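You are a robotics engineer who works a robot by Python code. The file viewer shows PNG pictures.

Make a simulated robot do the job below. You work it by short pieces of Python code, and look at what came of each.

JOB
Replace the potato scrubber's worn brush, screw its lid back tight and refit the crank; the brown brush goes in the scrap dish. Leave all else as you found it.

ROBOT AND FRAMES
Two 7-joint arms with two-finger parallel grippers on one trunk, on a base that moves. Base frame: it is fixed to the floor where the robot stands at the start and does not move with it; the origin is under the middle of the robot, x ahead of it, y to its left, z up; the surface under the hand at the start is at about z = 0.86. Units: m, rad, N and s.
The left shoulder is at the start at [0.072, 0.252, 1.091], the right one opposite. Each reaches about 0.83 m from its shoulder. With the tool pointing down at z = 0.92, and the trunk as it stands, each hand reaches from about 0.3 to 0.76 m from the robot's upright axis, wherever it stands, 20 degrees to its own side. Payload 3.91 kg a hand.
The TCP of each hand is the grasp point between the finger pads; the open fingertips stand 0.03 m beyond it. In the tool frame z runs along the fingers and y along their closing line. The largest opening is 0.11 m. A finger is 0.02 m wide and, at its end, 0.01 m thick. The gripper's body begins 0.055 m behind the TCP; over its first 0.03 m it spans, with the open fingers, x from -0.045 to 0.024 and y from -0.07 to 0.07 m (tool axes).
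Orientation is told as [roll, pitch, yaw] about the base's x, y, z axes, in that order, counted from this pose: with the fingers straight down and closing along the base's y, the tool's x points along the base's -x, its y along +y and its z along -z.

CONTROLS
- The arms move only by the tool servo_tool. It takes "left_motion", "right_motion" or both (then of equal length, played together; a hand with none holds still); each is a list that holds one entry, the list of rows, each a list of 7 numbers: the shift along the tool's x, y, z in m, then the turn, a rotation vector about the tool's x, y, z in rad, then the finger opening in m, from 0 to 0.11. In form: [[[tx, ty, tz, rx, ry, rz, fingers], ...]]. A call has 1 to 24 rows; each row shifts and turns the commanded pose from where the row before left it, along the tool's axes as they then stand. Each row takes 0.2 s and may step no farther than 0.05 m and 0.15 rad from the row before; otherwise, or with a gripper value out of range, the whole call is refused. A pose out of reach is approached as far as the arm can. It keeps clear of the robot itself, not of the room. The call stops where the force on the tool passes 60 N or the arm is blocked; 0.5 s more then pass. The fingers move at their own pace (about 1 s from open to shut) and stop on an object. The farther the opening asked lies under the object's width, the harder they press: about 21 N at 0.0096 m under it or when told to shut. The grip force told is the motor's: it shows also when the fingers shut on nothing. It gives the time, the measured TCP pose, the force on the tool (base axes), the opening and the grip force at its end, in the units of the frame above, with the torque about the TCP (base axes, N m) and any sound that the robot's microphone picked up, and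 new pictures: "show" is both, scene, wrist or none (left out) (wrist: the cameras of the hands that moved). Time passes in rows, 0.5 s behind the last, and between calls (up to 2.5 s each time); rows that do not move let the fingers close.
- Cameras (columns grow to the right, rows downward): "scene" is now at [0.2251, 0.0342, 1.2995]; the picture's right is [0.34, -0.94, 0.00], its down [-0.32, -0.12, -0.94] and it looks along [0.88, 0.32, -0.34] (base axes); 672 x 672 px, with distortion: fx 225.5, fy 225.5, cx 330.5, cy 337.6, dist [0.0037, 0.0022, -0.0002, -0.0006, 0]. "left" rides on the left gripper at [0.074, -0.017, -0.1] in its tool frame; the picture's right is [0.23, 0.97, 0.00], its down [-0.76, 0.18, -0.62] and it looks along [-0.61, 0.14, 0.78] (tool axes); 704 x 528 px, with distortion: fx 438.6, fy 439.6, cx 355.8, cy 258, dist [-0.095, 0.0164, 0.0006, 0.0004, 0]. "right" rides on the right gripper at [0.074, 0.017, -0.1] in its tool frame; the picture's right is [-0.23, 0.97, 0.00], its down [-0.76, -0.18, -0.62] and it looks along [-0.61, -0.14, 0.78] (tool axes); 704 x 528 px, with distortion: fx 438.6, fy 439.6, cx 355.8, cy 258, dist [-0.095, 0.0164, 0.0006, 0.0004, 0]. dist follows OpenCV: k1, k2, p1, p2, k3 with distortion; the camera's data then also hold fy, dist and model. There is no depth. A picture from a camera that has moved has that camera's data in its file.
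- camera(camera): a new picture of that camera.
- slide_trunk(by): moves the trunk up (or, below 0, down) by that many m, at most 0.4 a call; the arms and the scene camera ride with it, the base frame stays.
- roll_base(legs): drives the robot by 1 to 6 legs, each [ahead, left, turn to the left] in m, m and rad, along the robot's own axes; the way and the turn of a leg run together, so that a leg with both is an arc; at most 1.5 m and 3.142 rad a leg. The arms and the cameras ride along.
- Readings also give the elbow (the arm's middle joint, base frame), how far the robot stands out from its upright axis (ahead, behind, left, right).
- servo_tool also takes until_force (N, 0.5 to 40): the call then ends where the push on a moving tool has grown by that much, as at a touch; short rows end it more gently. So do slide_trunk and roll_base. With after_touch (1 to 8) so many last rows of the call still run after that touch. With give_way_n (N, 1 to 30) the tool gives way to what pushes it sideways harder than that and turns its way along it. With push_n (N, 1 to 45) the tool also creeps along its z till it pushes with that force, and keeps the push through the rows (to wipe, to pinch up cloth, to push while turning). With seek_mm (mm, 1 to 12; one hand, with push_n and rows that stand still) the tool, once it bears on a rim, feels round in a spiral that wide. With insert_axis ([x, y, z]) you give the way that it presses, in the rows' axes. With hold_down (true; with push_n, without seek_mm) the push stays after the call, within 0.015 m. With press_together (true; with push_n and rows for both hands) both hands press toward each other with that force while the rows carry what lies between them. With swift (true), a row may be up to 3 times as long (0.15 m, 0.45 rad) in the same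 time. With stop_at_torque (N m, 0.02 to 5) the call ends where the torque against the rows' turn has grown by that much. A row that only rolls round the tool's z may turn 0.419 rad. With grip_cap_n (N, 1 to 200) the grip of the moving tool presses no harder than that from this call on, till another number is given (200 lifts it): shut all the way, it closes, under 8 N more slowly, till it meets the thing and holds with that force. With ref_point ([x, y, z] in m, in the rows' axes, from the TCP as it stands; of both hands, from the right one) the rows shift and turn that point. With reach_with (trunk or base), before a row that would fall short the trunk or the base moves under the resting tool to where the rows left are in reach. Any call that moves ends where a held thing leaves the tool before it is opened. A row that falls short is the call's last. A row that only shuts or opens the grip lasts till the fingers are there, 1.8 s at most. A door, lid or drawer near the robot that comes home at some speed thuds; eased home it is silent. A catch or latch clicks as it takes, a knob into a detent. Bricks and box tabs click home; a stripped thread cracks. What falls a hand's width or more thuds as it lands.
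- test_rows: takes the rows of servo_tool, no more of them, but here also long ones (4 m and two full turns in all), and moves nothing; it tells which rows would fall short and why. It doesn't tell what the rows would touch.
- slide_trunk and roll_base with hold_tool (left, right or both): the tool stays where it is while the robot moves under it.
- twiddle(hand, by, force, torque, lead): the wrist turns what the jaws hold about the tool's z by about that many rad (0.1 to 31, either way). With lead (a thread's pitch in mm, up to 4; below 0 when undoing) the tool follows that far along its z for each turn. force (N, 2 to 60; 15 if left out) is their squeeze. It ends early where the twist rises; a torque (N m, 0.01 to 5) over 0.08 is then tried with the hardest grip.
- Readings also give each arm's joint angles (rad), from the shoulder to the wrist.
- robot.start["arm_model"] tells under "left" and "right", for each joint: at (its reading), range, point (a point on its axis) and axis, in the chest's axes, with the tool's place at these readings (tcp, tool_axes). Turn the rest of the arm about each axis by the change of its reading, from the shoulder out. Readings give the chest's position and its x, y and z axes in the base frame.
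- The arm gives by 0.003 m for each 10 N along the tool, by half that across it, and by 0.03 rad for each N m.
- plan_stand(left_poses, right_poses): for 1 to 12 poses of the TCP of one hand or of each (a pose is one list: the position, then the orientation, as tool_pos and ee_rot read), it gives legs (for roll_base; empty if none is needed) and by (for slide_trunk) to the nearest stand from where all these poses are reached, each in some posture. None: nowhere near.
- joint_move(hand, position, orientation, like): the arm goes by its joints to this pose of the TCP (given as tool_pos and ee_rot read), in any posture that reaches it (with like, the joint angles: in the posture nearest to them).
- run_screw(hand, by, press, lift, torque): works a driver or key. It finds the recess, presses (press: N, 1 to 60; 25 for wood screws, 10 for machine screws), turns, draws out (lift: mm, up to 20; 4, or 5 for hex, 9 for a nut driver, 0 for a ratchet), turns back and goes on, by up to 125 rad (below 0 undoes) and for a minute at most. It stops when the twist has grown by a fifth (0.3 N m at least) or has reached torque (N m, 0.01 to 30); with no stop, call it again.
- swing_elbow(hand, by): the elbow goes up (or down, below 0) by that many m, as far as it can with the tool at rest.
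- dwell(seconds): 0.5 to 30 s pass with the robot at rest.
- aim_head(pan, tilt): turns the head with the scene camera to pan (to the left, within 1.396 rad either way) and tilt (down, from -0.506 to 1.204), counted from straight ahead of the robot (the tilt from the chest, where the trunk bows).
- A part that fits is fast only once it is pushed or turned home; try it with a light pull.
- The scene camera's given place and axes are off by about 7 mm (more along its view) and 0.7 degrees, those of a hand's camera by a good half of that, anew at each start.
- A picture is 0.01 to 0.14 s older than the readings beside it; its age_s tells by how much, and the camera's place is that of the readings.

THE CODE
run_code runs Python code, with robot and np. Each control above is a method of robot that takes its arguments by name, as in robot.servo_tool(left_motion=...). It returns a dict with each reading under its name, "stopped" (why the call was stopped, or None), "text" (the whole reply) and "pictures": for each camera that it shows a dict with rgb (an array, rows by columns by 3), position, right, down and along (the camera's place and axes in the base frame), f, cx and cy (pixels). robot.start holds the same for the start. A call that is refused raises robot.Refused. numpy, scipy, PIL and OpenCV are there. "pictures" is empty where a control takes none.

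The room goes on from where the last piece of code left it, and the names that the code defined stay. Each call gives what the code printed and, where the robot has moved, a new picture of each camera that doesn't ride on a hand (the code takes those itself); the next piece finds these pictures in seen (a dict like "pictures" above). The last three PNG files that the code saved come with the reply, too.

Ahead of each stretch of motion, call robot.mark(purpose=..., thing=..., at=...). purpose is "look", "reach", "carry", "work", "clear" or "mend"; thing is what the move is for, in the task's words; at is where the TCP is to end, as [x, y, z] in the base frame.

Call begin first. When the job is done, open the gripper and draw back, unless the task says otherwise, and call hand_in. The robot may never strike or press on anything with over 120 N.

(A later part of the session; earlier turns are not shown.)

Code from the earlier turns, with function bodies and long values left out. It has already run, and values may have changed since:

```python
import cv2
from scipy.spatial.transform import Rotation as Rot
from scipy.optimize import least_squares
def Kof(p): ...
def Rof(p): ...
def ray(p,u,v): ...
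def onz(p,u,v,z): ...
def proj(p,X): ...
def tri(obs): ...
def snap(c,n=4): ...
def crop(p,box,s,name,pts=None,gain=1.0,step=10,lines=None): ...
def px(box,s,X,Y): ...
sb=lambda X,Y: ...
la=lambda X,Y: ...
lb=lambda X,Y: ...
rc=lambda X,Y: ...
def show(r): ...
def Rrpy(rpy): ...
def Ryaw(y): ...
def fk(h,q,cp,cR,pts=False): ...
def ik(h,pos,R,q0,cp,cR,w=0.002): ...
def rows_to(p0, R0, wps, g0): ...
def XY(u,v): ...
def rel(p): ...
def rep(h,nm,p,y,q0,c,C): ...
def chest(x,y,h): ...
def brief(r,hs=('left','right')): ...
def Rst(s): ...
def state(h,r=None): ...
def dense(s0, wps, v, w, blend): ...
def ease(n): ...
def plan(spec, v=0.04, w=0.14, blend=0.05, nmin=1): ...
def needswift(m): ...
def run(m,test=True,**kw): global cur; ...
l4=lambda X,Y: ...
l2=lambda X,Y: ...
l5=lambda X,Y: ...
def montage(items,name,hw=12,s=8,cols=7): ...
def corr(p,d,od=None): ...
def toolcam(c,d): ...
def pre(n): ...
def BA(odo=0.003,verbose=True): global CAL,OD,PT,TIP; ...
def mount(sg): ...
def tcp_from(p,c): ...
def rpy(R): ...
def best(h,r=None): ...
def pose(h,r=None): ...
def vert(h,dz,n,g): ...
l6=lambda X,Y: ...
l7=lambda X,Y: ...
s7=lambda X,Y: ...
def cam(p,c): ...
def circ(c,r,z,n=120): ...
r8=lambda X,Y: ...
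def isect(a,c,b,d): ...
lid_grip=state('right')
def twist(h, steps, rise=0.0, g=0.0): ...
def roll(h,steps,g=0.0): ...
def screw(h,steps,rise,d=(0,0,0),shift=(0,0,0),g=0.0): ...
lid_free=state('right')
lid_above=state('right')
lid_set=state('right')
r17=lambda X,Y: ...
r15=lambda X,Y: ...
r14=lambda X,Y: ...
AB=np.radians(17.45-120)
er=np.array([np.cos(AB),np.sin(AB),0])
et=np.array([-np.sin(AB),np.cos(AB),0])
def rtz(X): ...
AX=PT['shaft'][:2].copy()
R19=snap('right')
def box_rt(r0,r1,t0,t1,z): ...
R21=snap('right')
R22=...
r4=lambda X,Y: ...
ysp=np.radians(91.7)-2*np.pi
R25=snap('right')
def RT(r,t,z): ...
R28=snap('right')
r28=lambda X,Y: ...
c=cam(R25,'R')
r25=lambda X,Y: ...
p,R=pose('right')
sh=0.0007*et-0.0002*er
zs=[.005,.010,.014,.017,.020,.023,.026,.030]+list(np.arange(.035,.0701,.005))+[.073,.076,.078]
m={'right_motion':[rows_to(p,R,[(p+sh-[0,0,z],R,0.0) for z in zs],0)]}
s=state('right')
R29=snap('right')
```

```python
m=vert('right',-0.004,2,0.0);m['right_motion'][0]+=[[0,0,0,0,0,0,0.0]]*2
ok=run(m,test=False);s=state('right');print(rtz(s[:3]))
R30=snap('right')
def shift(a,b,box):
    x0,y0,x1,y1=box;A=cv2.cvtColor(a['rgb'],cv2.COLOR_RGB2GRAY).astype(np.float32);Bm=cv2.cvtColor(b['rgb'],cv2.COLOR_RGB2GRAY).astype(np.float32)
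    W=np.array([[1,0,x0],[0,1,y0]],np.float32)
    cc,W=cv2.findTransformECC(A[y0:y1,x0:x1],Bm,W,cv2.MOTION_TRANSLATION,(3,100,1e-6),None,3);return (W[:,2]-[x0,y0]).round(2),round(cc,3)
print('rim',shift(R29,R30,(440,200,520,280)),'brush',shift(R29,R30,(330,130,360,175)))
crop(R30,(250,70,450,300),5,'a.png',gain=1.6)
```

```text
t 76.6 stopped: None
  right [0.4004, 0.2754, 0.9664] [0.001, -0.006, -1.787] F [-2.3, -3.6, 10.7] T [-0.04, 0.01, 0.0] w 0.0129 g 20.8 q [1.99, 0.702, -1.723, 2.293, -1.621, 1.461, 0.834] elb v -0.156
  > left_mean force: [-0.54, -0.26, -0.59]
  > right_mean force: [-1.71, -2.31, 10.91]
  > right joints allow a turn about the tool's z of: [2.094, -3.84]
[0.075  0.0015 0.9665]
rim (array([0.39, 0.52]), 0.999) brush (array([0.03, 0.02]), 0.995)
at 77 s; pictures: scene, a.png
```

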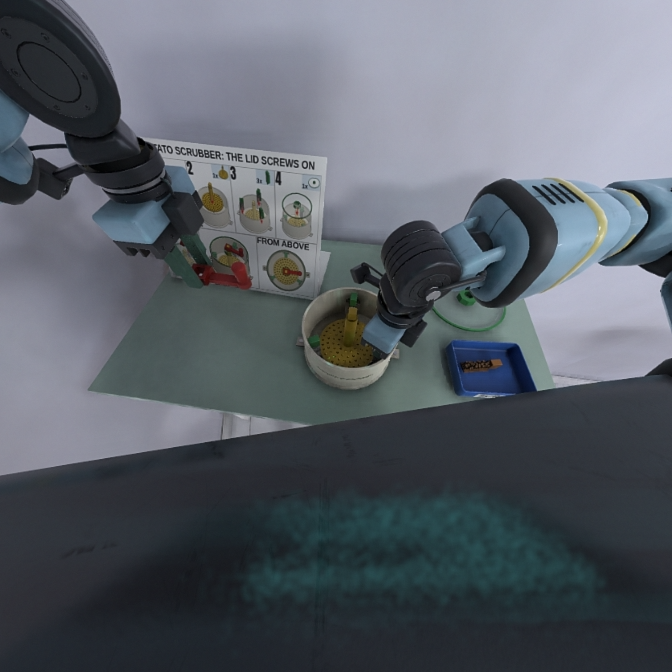

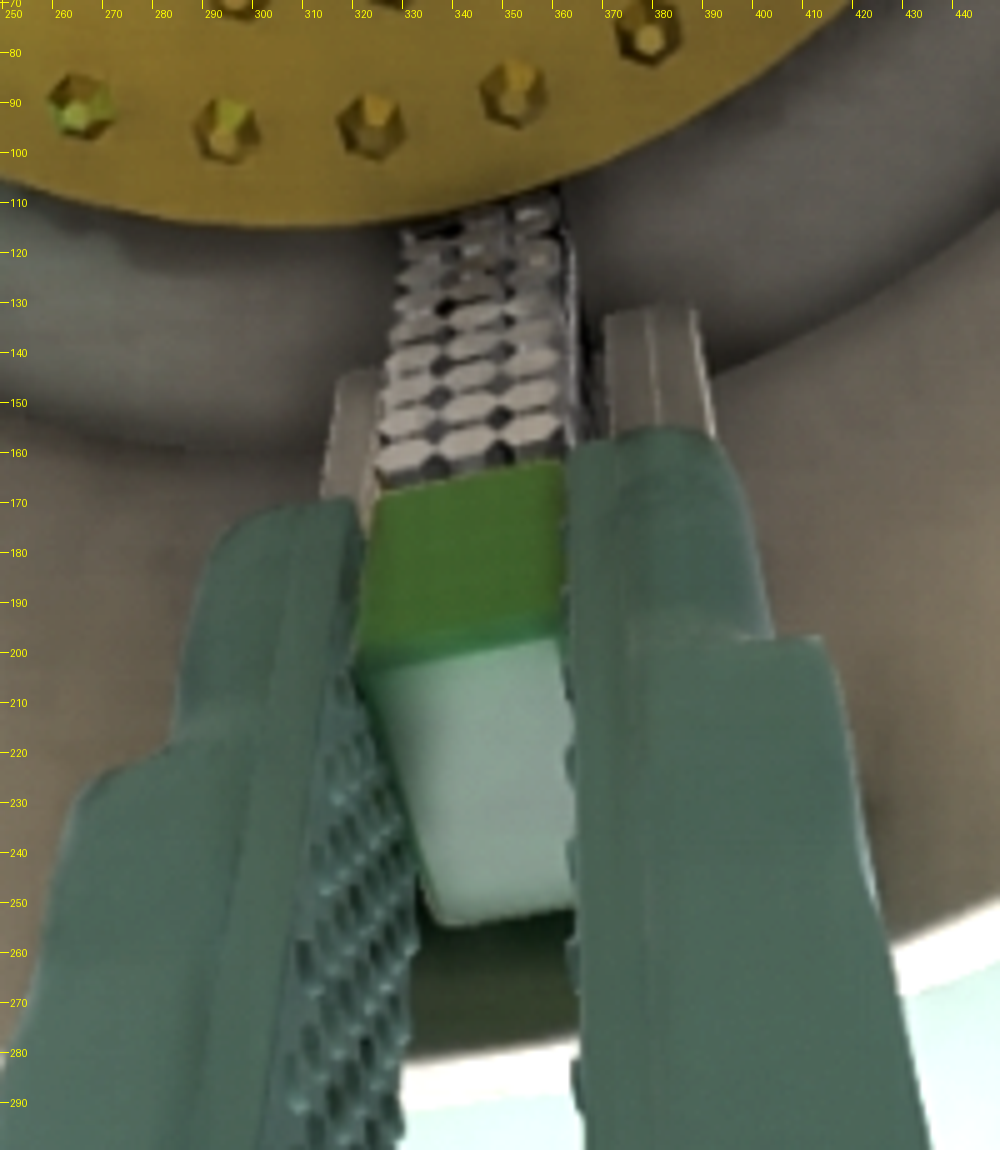

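```python
m=vert('right',0.005,3,0.0);m['right_motion'][0]+=[[0,0,0,0,0,0,0.0]]*2
ok=run(m,test=False);s=state('right');print(rtz(s[:3]))
R31=snap('right')
print('rim',shift(R29,R31,(440,200,520,280)),'brush',shift(R29,R31,(330,130,360,175)),'disc',shift(R29,R31,(280,70,400,105)),shift(R29,R30,(280,70,400,105)))
```

```text
t 77.7 stopped: None
  right [0.3986, 0.2747, 0.9677] [0.002, -0.004, -1.787] F [-2.8, -1.1, -1.3] T [-0.01, 0.16, 0.05] w 0.0129 g 21.0 q [1.991, 0.703, -1.719, 2.297, -1.621, 1.463, 0.838] elb v -0.158
  > left_mean force: [0.03, 0.2, -0.33]
  > right_mean force: [-2.39, -0.5, -1.56]
  > right joints allow a turn about the tool's z of: [2.094, -3.84]
[0.0752 0.0013 0.9675]
rim (array([-1.8 , -1.57]), 0.999) brush (array([-0.04,  0.02]), 0.993) disc (array([ 0.19, -0.5 ]), 0.981) (array([0.07, 0.28]), 0.993)
at 78 s; pictures: scene
```

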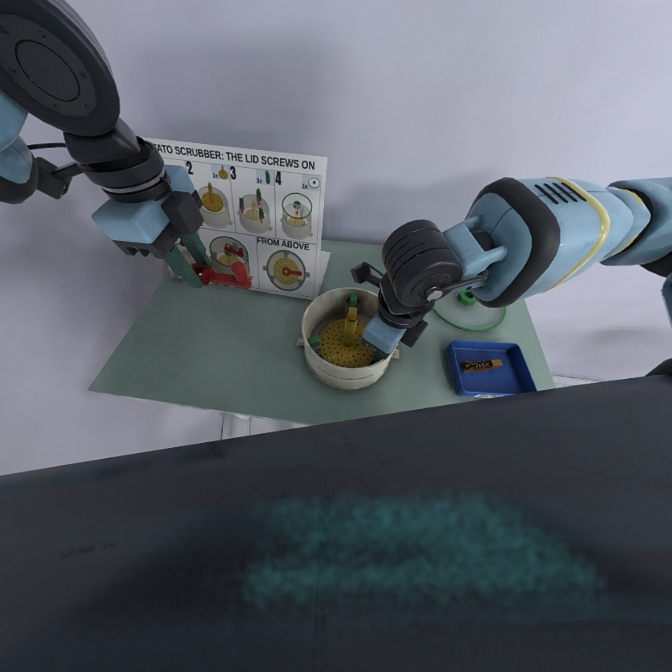

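```python
p,R=pose('right')
m={'right_motion':[rows_to(p,R,[(p+[-0.0003,0,0.001],R,0.0)]*3,0)]}
ok=run(m,test=False);s=state('right');print(rtz(s[:3]))
R32=snap('right')
print('rim',shift(R29,R32,(440,200,520,280)),'brush',shift(R29,R32,(330,130,360,175)),'disc',shift(R29,R32,(280,70,400,105)))
crop(R21,(0,0,704,330),2,'a.png',step=50,gain=1.4);crop(R29,(0,0,704,330),2,'b.png',step=50,gain=1.4)
```

```text
t 78.4 stopped: None
  right [0.3983, 0.2748, 0.9699] [0.004, -0.002, -1.787] F [-1.5, -1.4, -0.6] T [0.0, 0.06, 0.0] w 0.0129 g 21.2 q [1.993, 0.703, -1.717, 2.3, -1.621, 1.464, 0.841] elb v -0.157
  > left_mean force: [0.06, 0.11, -0.74]
  > right_mean force: [-0.73, -0.43, -0.57]
  > right joints allow a turn about the tool's z of: [2.094, -3.84]
[0.0751 0.0011 0.9695]
rim (array([-3.05, -3.52]), 0.999) brush (array([-0.02,  0.03]), 0.989) disc (array([ 0.29, -1.21]), 0.956)
at 78 s; pictures: scene, a.png, b.png
```

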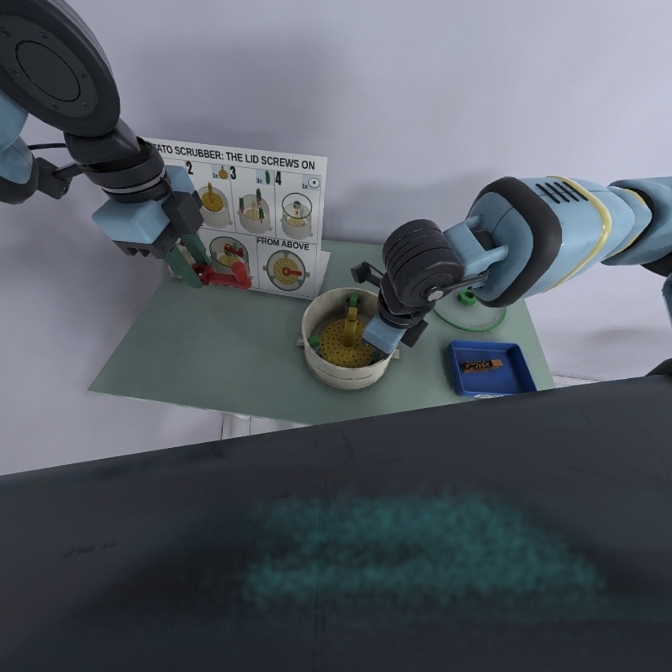

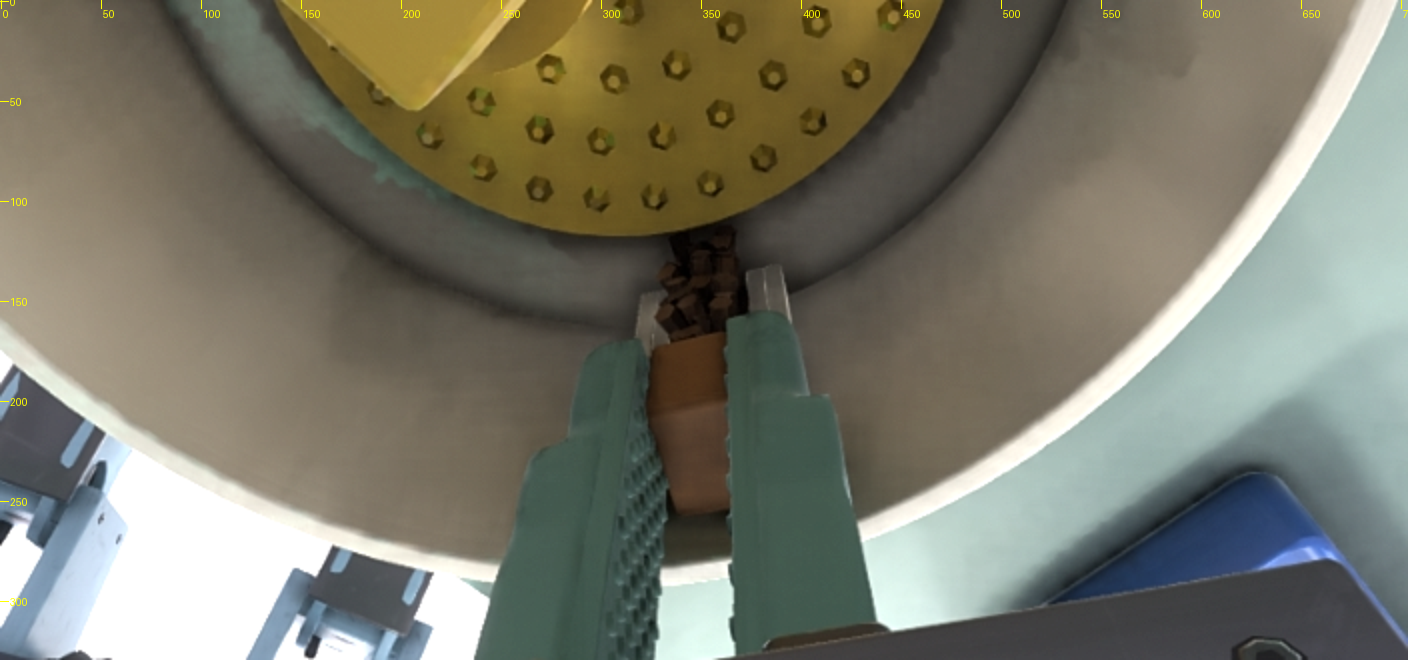

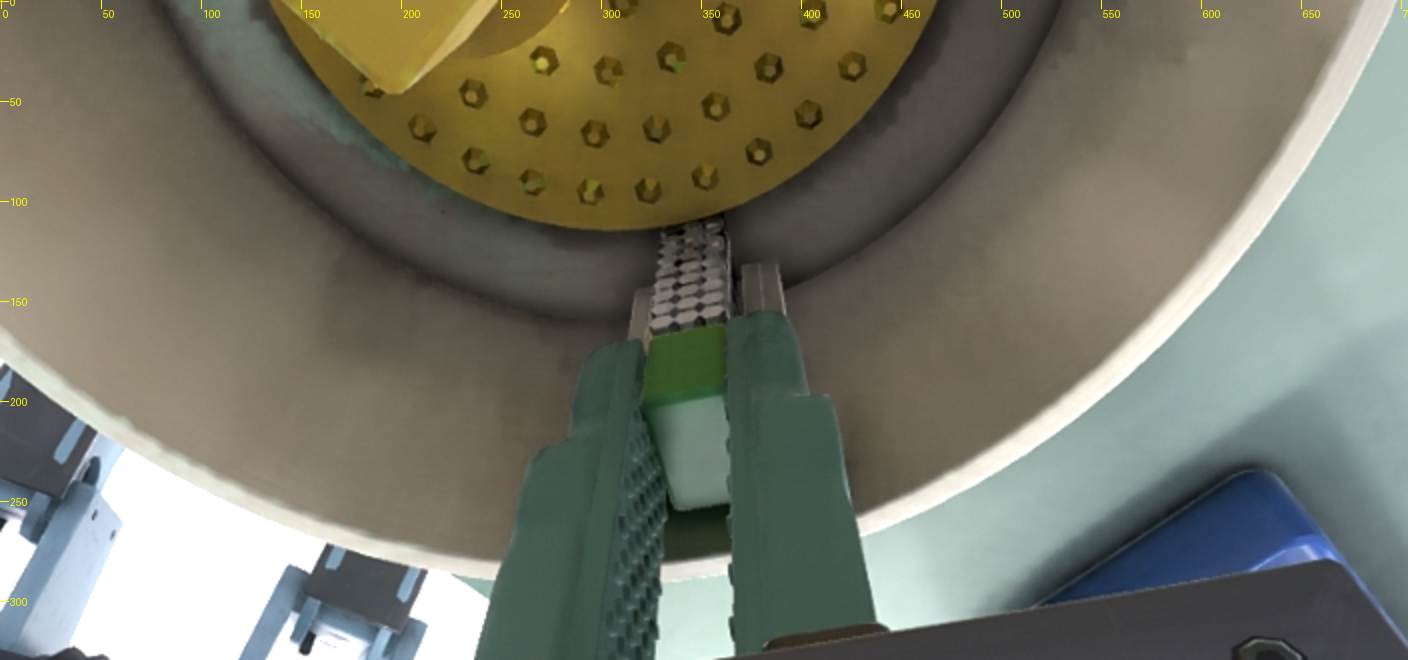

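```python
m=vert('right',-0.0095,4,0.0);m['right_motion'][0]+=[[0,0,0,0,0,0,0.0]]*2
ok=run(m,test=False);s=state('right');print(rtz(s[:3]))
R33=snap('right')
print('rim',shift(R29,R33,(440,200,520,280)),'brush',shift(R29,R33,(330,130,360,175)),'disc',shift(R29,R33,(280,70,400,105)))
crop(R33,(250,70,450,300),5,'a.png',gain=1.6)
```

```text
t 79.7 stopped: None
  right [0.3992, 0.2745, 0.9679] [0.005, -0.002, -1.787] F [-1.5, -0.7, 17.9] T [-0.14, 0.09, -0.02] w 0.0129 g 20.7 q [1.986, 0.705, -1.719, 2.299, -1.63, 1.463, 0.838] elb v -0.157
  > left_mean force: [-0.09, -0.64, -0.44]
  > right_mean force: [-1.19, -0.55, 18.31]
  > right joints allow a turn about the tool's z of: [2.094, -3.84]
[0.0754 0.0017 0.9674]
rim (array([-0.15,  0.29]), 1.0) brush (array([-0.06,  0.06]), 0.993) disc (array([0.11, 0.67]), 0.987)
at 80 s; pictures: scene, a.png
```

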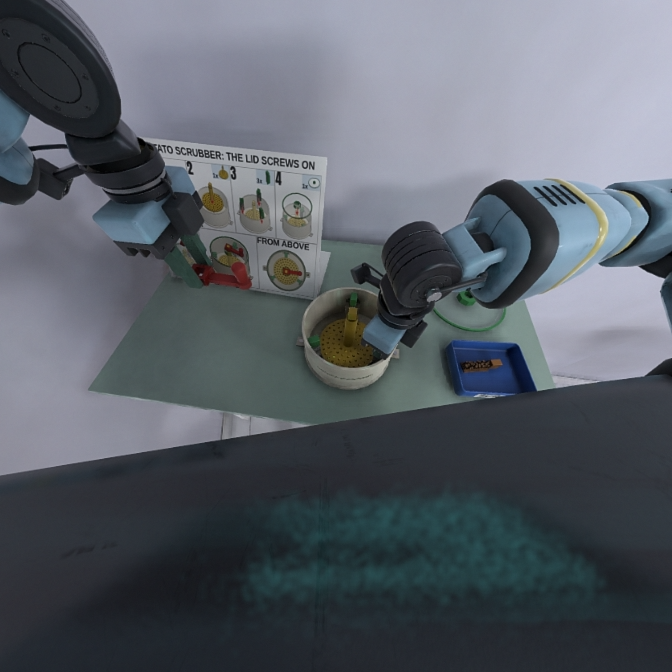

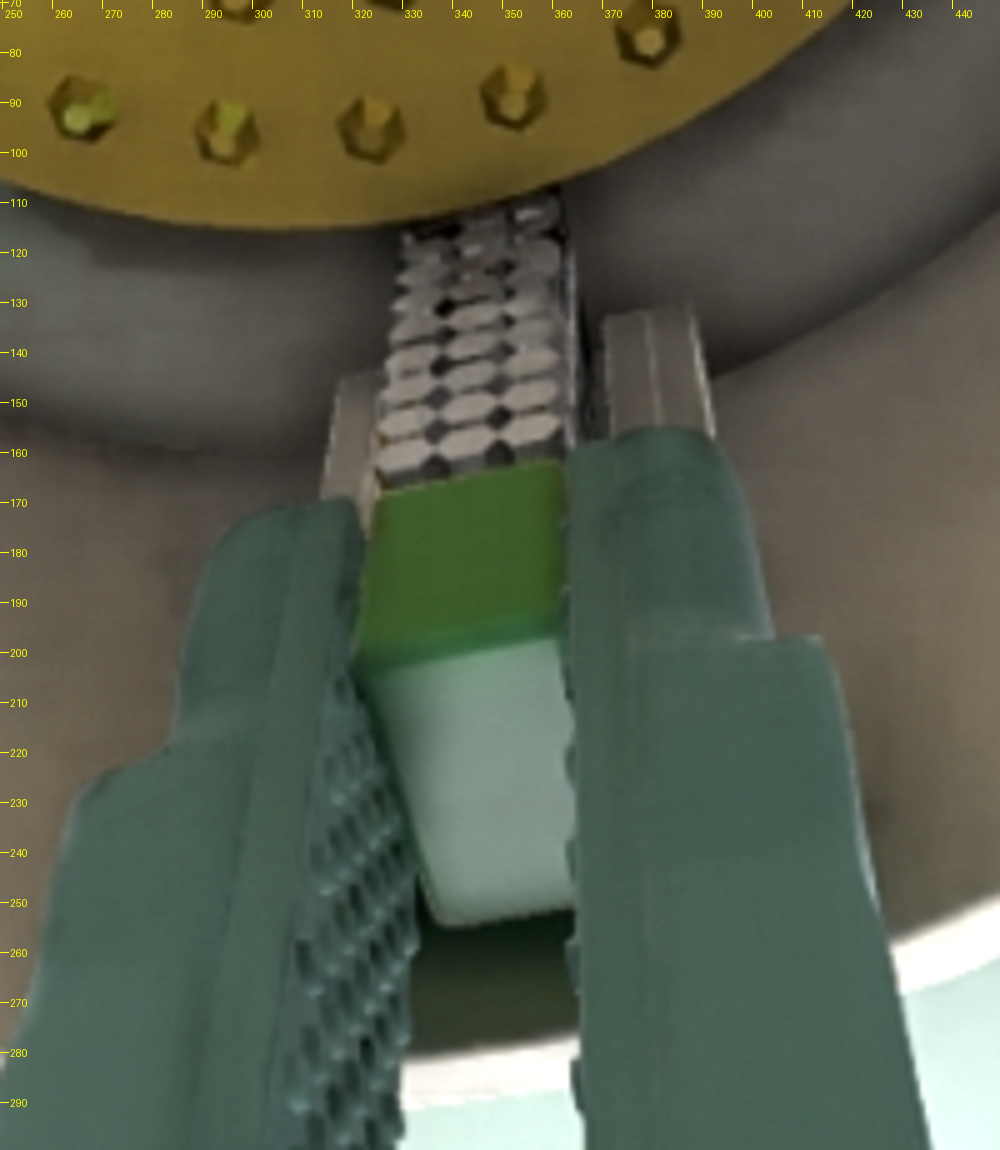

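```python
p,R=pose('right')
w=[(p+[0,0,.005],R,0.0),(p+[0,0,.005],R,0.024),(p+[0,0,.011]-.001*er,R,0.024),(p+[0,0,.026]-.001*er,R,0.024),(p+[0,0,.044],R,0.024)]
m={'right_motion':[rows_to(p,R,w,0)]};m['right_motion'][0][1]=[0,0,0,0,0,0,0.024]
robot.mark(purpose='clear',thing='new brush',at=(p+[0,0,.039]).tolist())
ok=run(m,test=False);s=state('right');print(rtz(s[:3]))
R34=snap('right');c=cam(R34,'R')
crop(R34,(250,70,450,270),6,'a.png',gain=1.6,lines=[proj(c,box_rt(.0675,.0895,-.0066,.0074,.9555))])
c=cam(R19,'R');crop(R19,(250,100,450,290),6,'b.png',gain=1.6)
print(lid_set,lid_free,lid_above,lid_grip)
```

```text
t 81.4 stopped: None
  right [0.4003, 0.2748, 1.0029] [0.005, -0.002, -1.787] F [0.0, -0.4, 0.3] T [0.0, 0.0, -0.03] w 0.024 g 0.0 q [2.047, 0.71, -1.651, 2.304, -1.525, 1.513, 0.833] elb v -0.159
  > right joints allow a turn about the tool's z of: [2.094, -3.84]
[0.0747 0.0024 1.0028]
[ 0.6796  0.1238  0.9032 -1.0023  0.002  -0.0019] [ 0.4139  0.3485  1.0053  0.1635 -0.0012  0.0022] [ 0.4139  0.3483  1.0451  0.1638 -0.0022  0.0022] [ 0.4139  0.3489  1.0007  2.2708 -0.0015  0.0054]
at 81 s; pictures: scene, a.png, b.png
```

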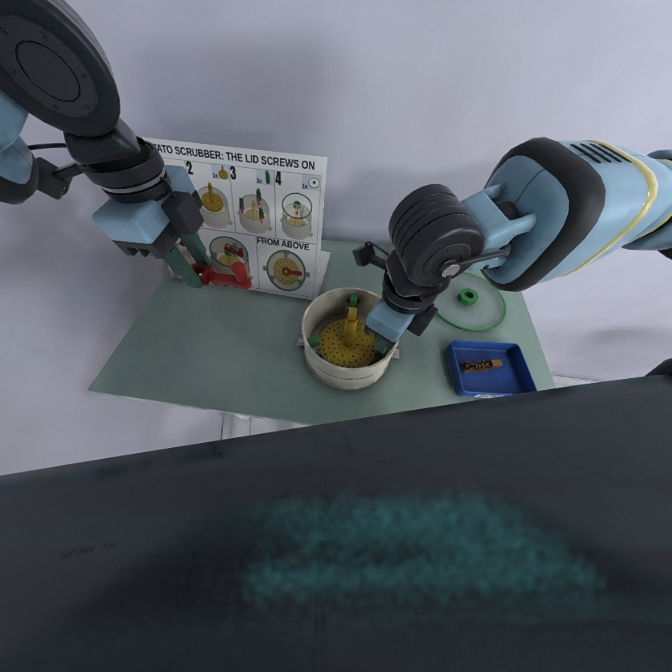

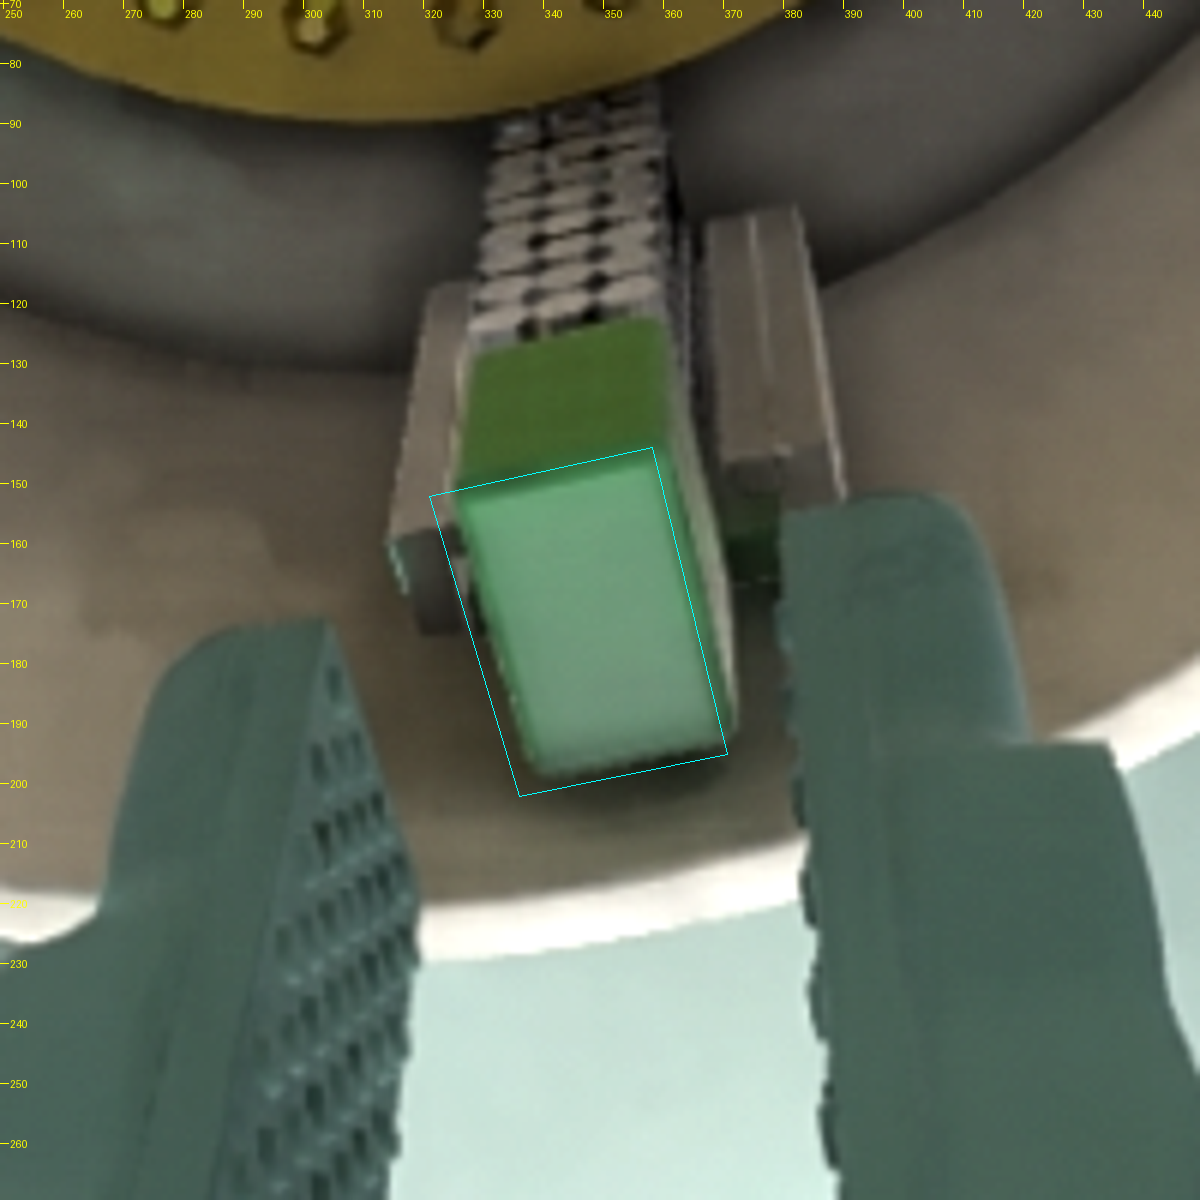

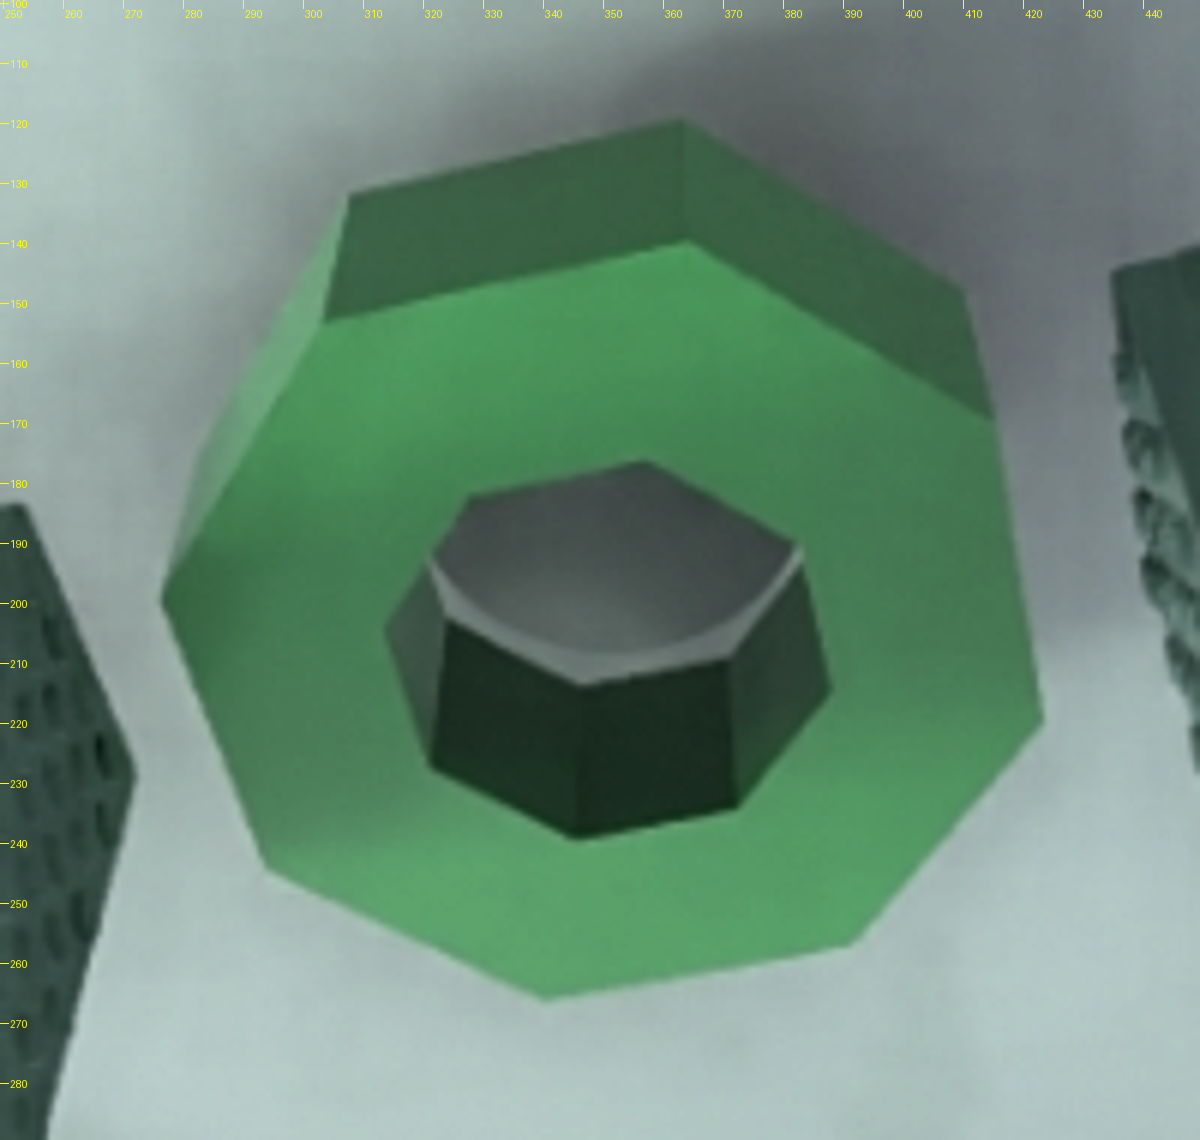

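```python
r19=lambda X,Y:px((250,100),6,X,Y)
OCT=np.array([[.0241*np.cos(a),.0241*np.sin(a),0] for a in np.radians(22.5+45*np.arange(8))])
def octfit(c,uvs,z0):
    V=np.array([onz(c,*uv,z0) for uv in uvs]);ctr=V.mean(0);an=np.arctan2(*(V-ctr).T[1::-1]);y0=np.angle(np.exp(8j*(an-np.pi/8)).sum())/8
    return ctr,y0,np.linalg.norm(V-ctr,axis=1).mean()
ctr,y0,rr=octfit(cam(R19,'R'),[r19(*q) for q in [(322,323),(688,240),(995,423),(1045,722),(850,946),(545,1001),(265,869),(159,597)]],0.886)
print(ctr,y0,y0+np.pi/4,rr)
ypk=0.569;LC=np.r_[(ctr[:2]+lid_set[:2]+[.0004,-.0006])/2,0.9035];print(LC)
s=state('right');q=s[:2]*.25+LC[:2]*.75
m=plan({'right':([[*(s[:2]+[.005,-.005]),1.035,AB+.05],[*q,1.01,0.2],[*LC[:2],0.965,ypk],[*LC[:2],0.935,ypk]],lambda f:0.024 if f<.1 else 0.062,AB)},blend=0.025,v=0.04,w=0.25)
robot.mark(purpose='reach',thing='lid',at=LC.tolist())
ok=run(m);print(state('right'))
R35=snap('right');S35=snap('scene');c=cam(R35,'R')
def octline(ctr,yaw): V=ctr+OCT@Rot.from_euler('z',yaw).as_matrix().T;return np.r_[V,V[:1]]
crop(R35,(270,70,440,240),7,'a.png',gain=1.5,lines=[proj(c,octline(np.r_[LC[:2],.886],ypk))]);crop(S35,(290,275,415,395),9,'b.png',gain=1.4)
```

```text
[0.6809 0.124  0.886 ] -0.2159879917369552 0.5694101716604931 0.023805718065899192
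[0.6804 0.1236 0.9035]
t 84.6 stopped: None
  right [0.6819, 0.1215, 0.9354] [0.003, 0.006, 0.567] F [0.3, -0.1, 0.0] T [-0.01, -0.04, 0.0] w 0.0621 g 0.0 q [1.878, 1.152, -1.663, 1.648, -1.604, 1.422, -2.613] elb v -0.287
  > right joints allow a turn about the tool's z of: [5.585, -0.349]
[ 0.6808  0.1228  0.9351  0.5677 -0.0001  0.0065]
at 85 s; pictures: scene, a.png, b.png
```

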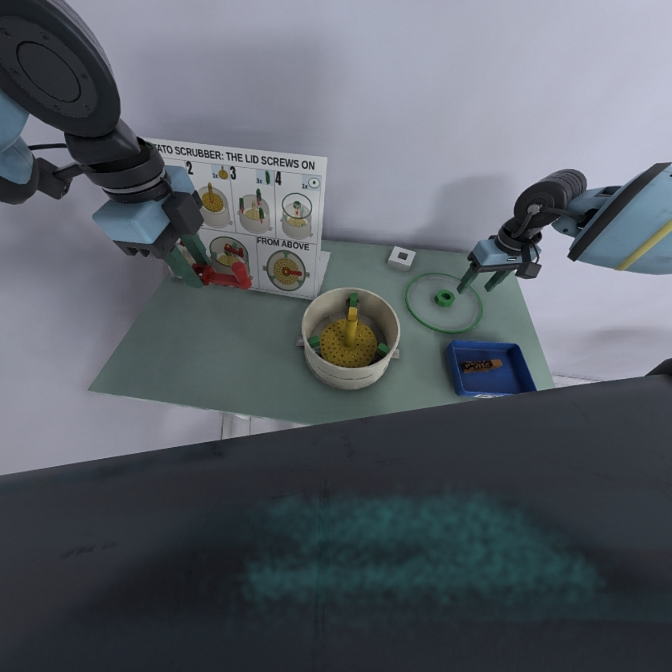

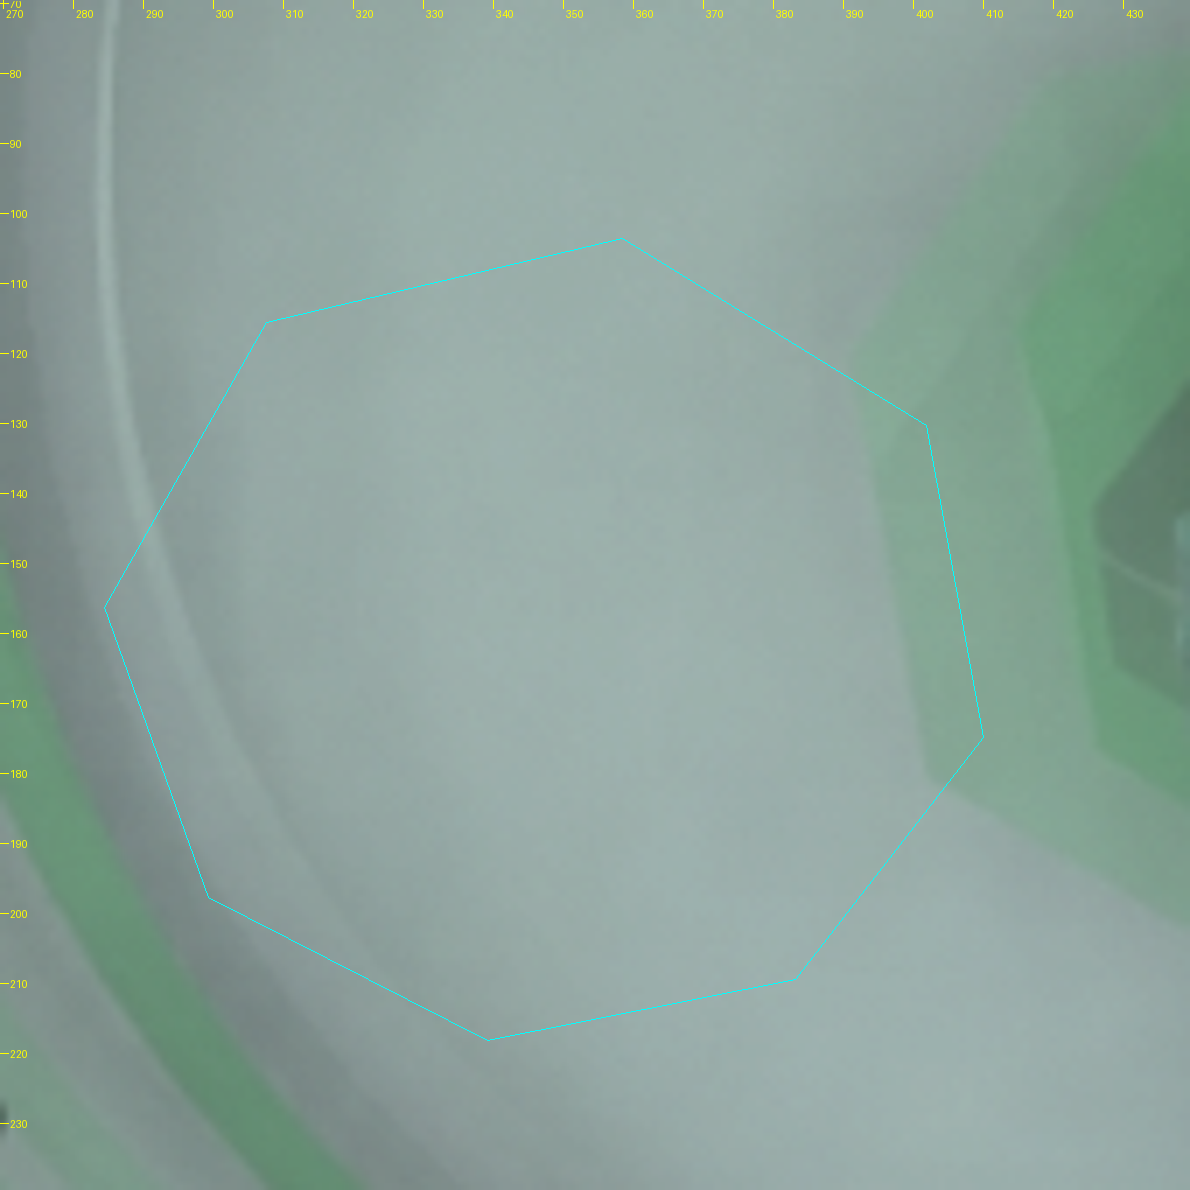

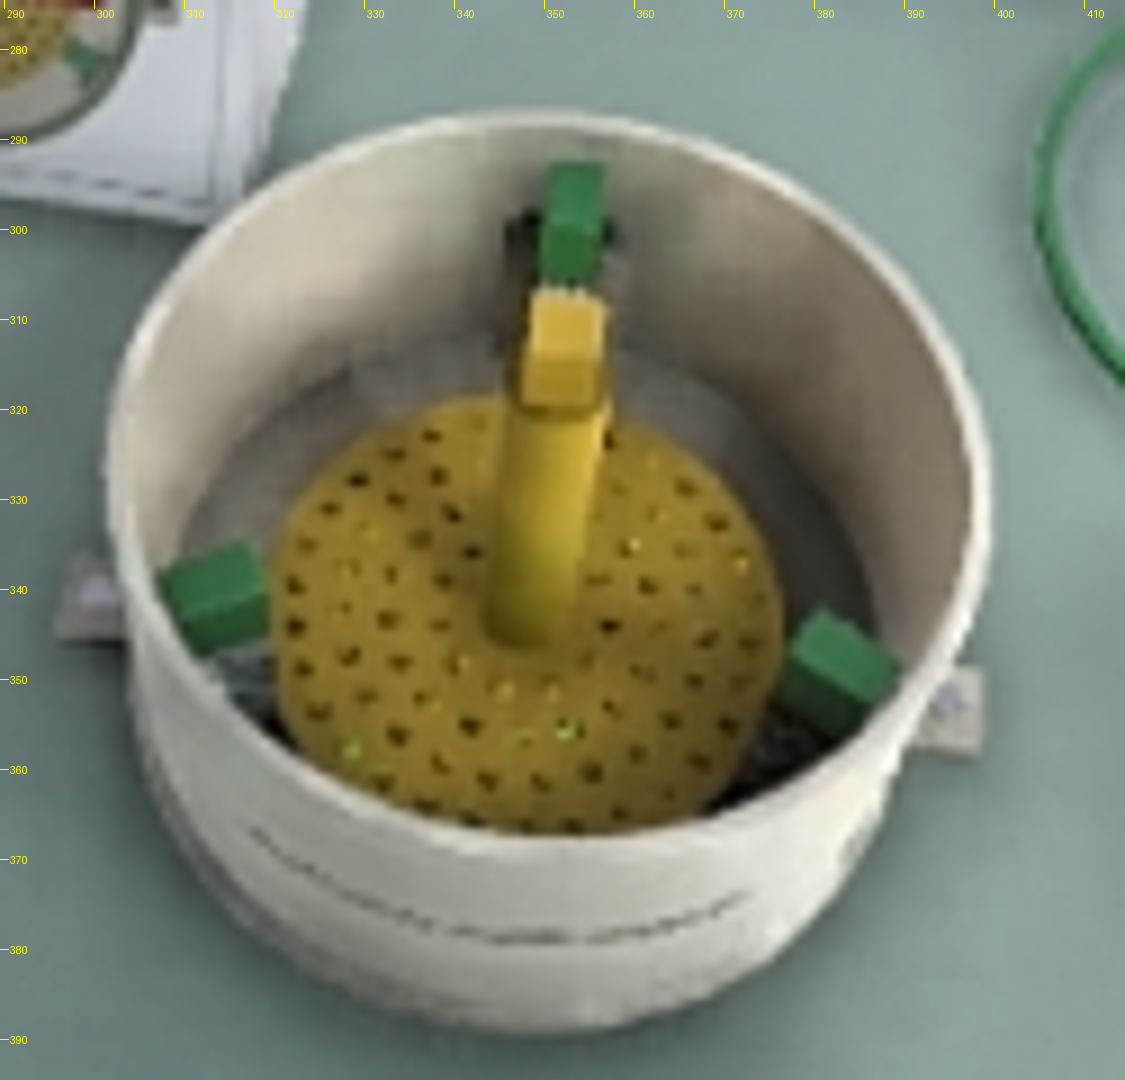

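```python
fr=[robot.camera(camera='right') for i in range(3)]
print([(f.get('time'),f['pictures']['right']['age_s']) for f in fr],fr[0]['text'])
a=[f['pictures']['right']['rgb'].astype(float) for f in fr];print([np.abs(cv2.blur(a[0]-x,(5,5))).max() for x in a[1:]])
R36=snap('right');S36=snap('scene')
crop(R36,(0,0,704,400),2,'a.png',step=50);crop(R35,(0,0,704,400),2,'b.png',step=50);crop(S36,(285,220,565,410),5,'c.png',gain=1.2)
```

```text
[(None, 0.029), (None, 0.029), (None, 0.029)] taken
[np.float64(14.32), np.float64(18.2)]
at 85 s; pictures: a.png, b.png, c.png
```

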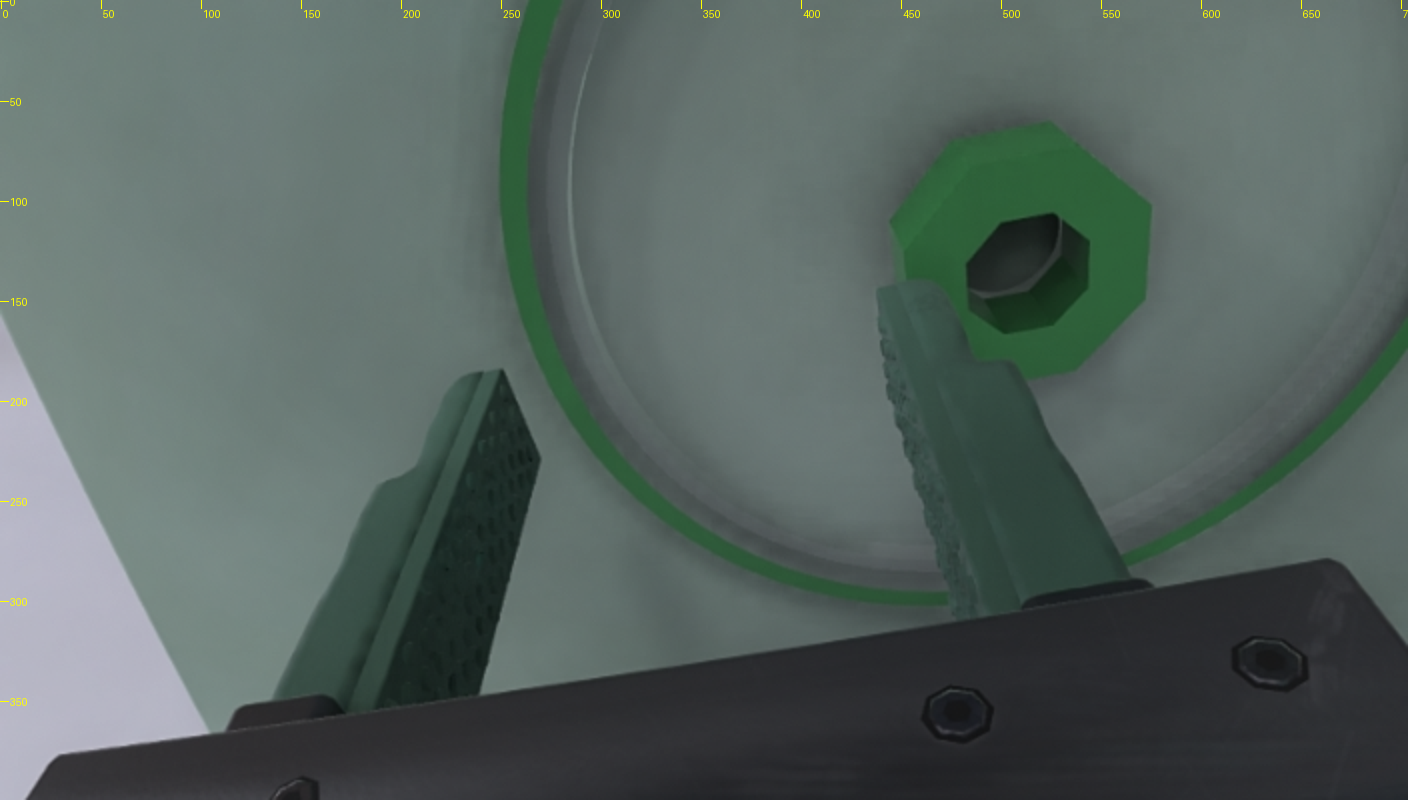

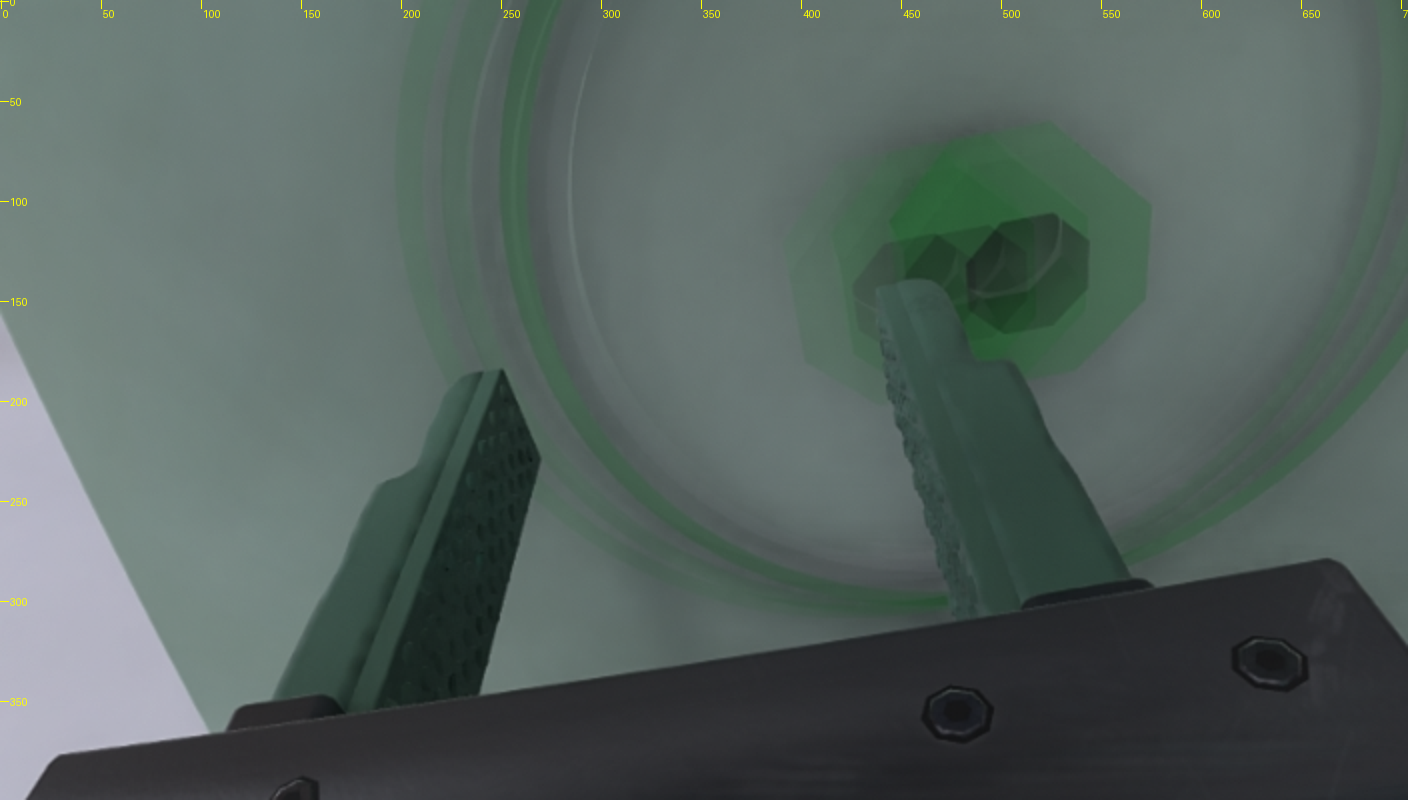

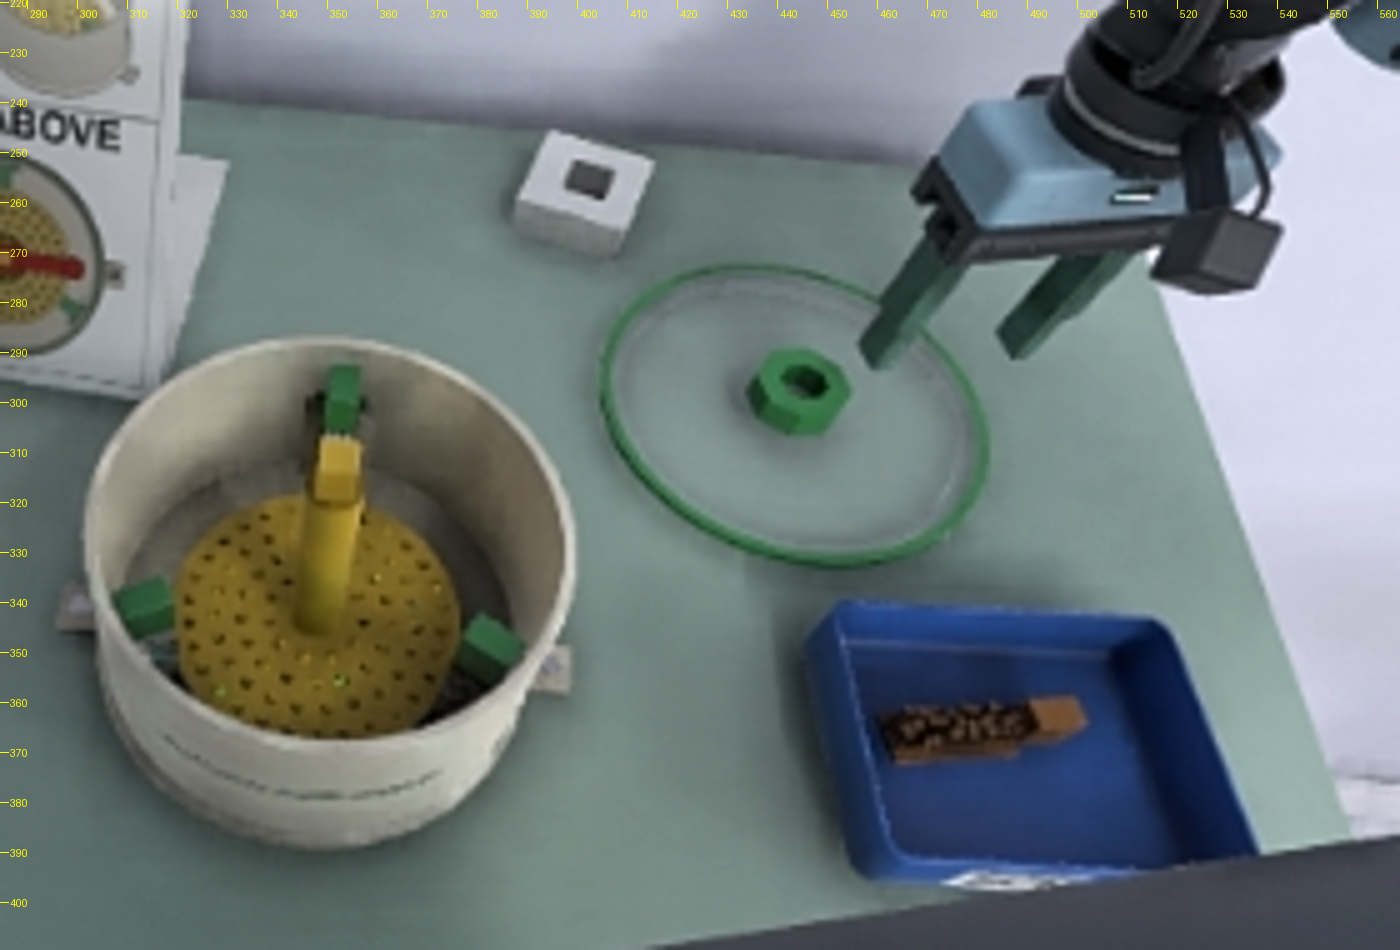

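```python
def octfit2(c,uvs,z0,c0,y0):
    def f(x):
        P2=proj(c,octline(np.r_[x[:2],z0],x[2])[:8]);return np.concatenate([P2[np.argmin(np.linalg.norm(P2-uv,axis=1))]-uv for uv in np.array(uvs)])
    s=least_squares(f,np.r_[c0[:2],y0],x_scale=[.001,.001,.01]);return s.x,np.abs(s.fun).max()
c=cam(R36,'R');x,e=octfit2(c,[(575.3,102.5),(572.3,149),(537.5,184.5),(451.3,124),(484.5,81.5)],0.886,onz(c,513,137,.886),ypk);print(x,e)
LC=np.r_[x[:2],0.9035];ypk=float(x[2]);s=state('right')
robot.mark(purpose='mend',thing='lid',at=LC.tolist())
ok=run(plan({'right':([[*(LC[:2]*.8+s[:2]*.2),0.934,ypk],[*LC[:2],0.926,ypk]],0.064,ypk)},v=0.025,blend=0.01))
print(state('right'))
R37=snap('right');c=cam(R37,'R')
crop(R37,(270,70,440,240),7,'a.png',gain=1.5,lines=[proj(c,octline(np.r_[LC[:2],.886],ypk))])
```

```text
[0.6489 0.1768 0.5538] 0.9193819853420848
t 86.0 stopped: None
  right [0.6472, 0.179, 0.9277] [-0.003, -0.003, 0.556] F [0.3, 0.3, 0.6] T [0.04, -0.01, 0.01] w 0.0649 g 0.0 q [1.871, 1.047, -1.682, 1.717, -1.635, 1.407, -2.423] elb v -0.259
  > right joints allow a turn about the tool's z of: [5.411, -0.524]
[ 0.6475  0.1782  0.9268  0.5567 -0.0023 -0.0021]
at 86 s; pictures: scene, a.png
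```

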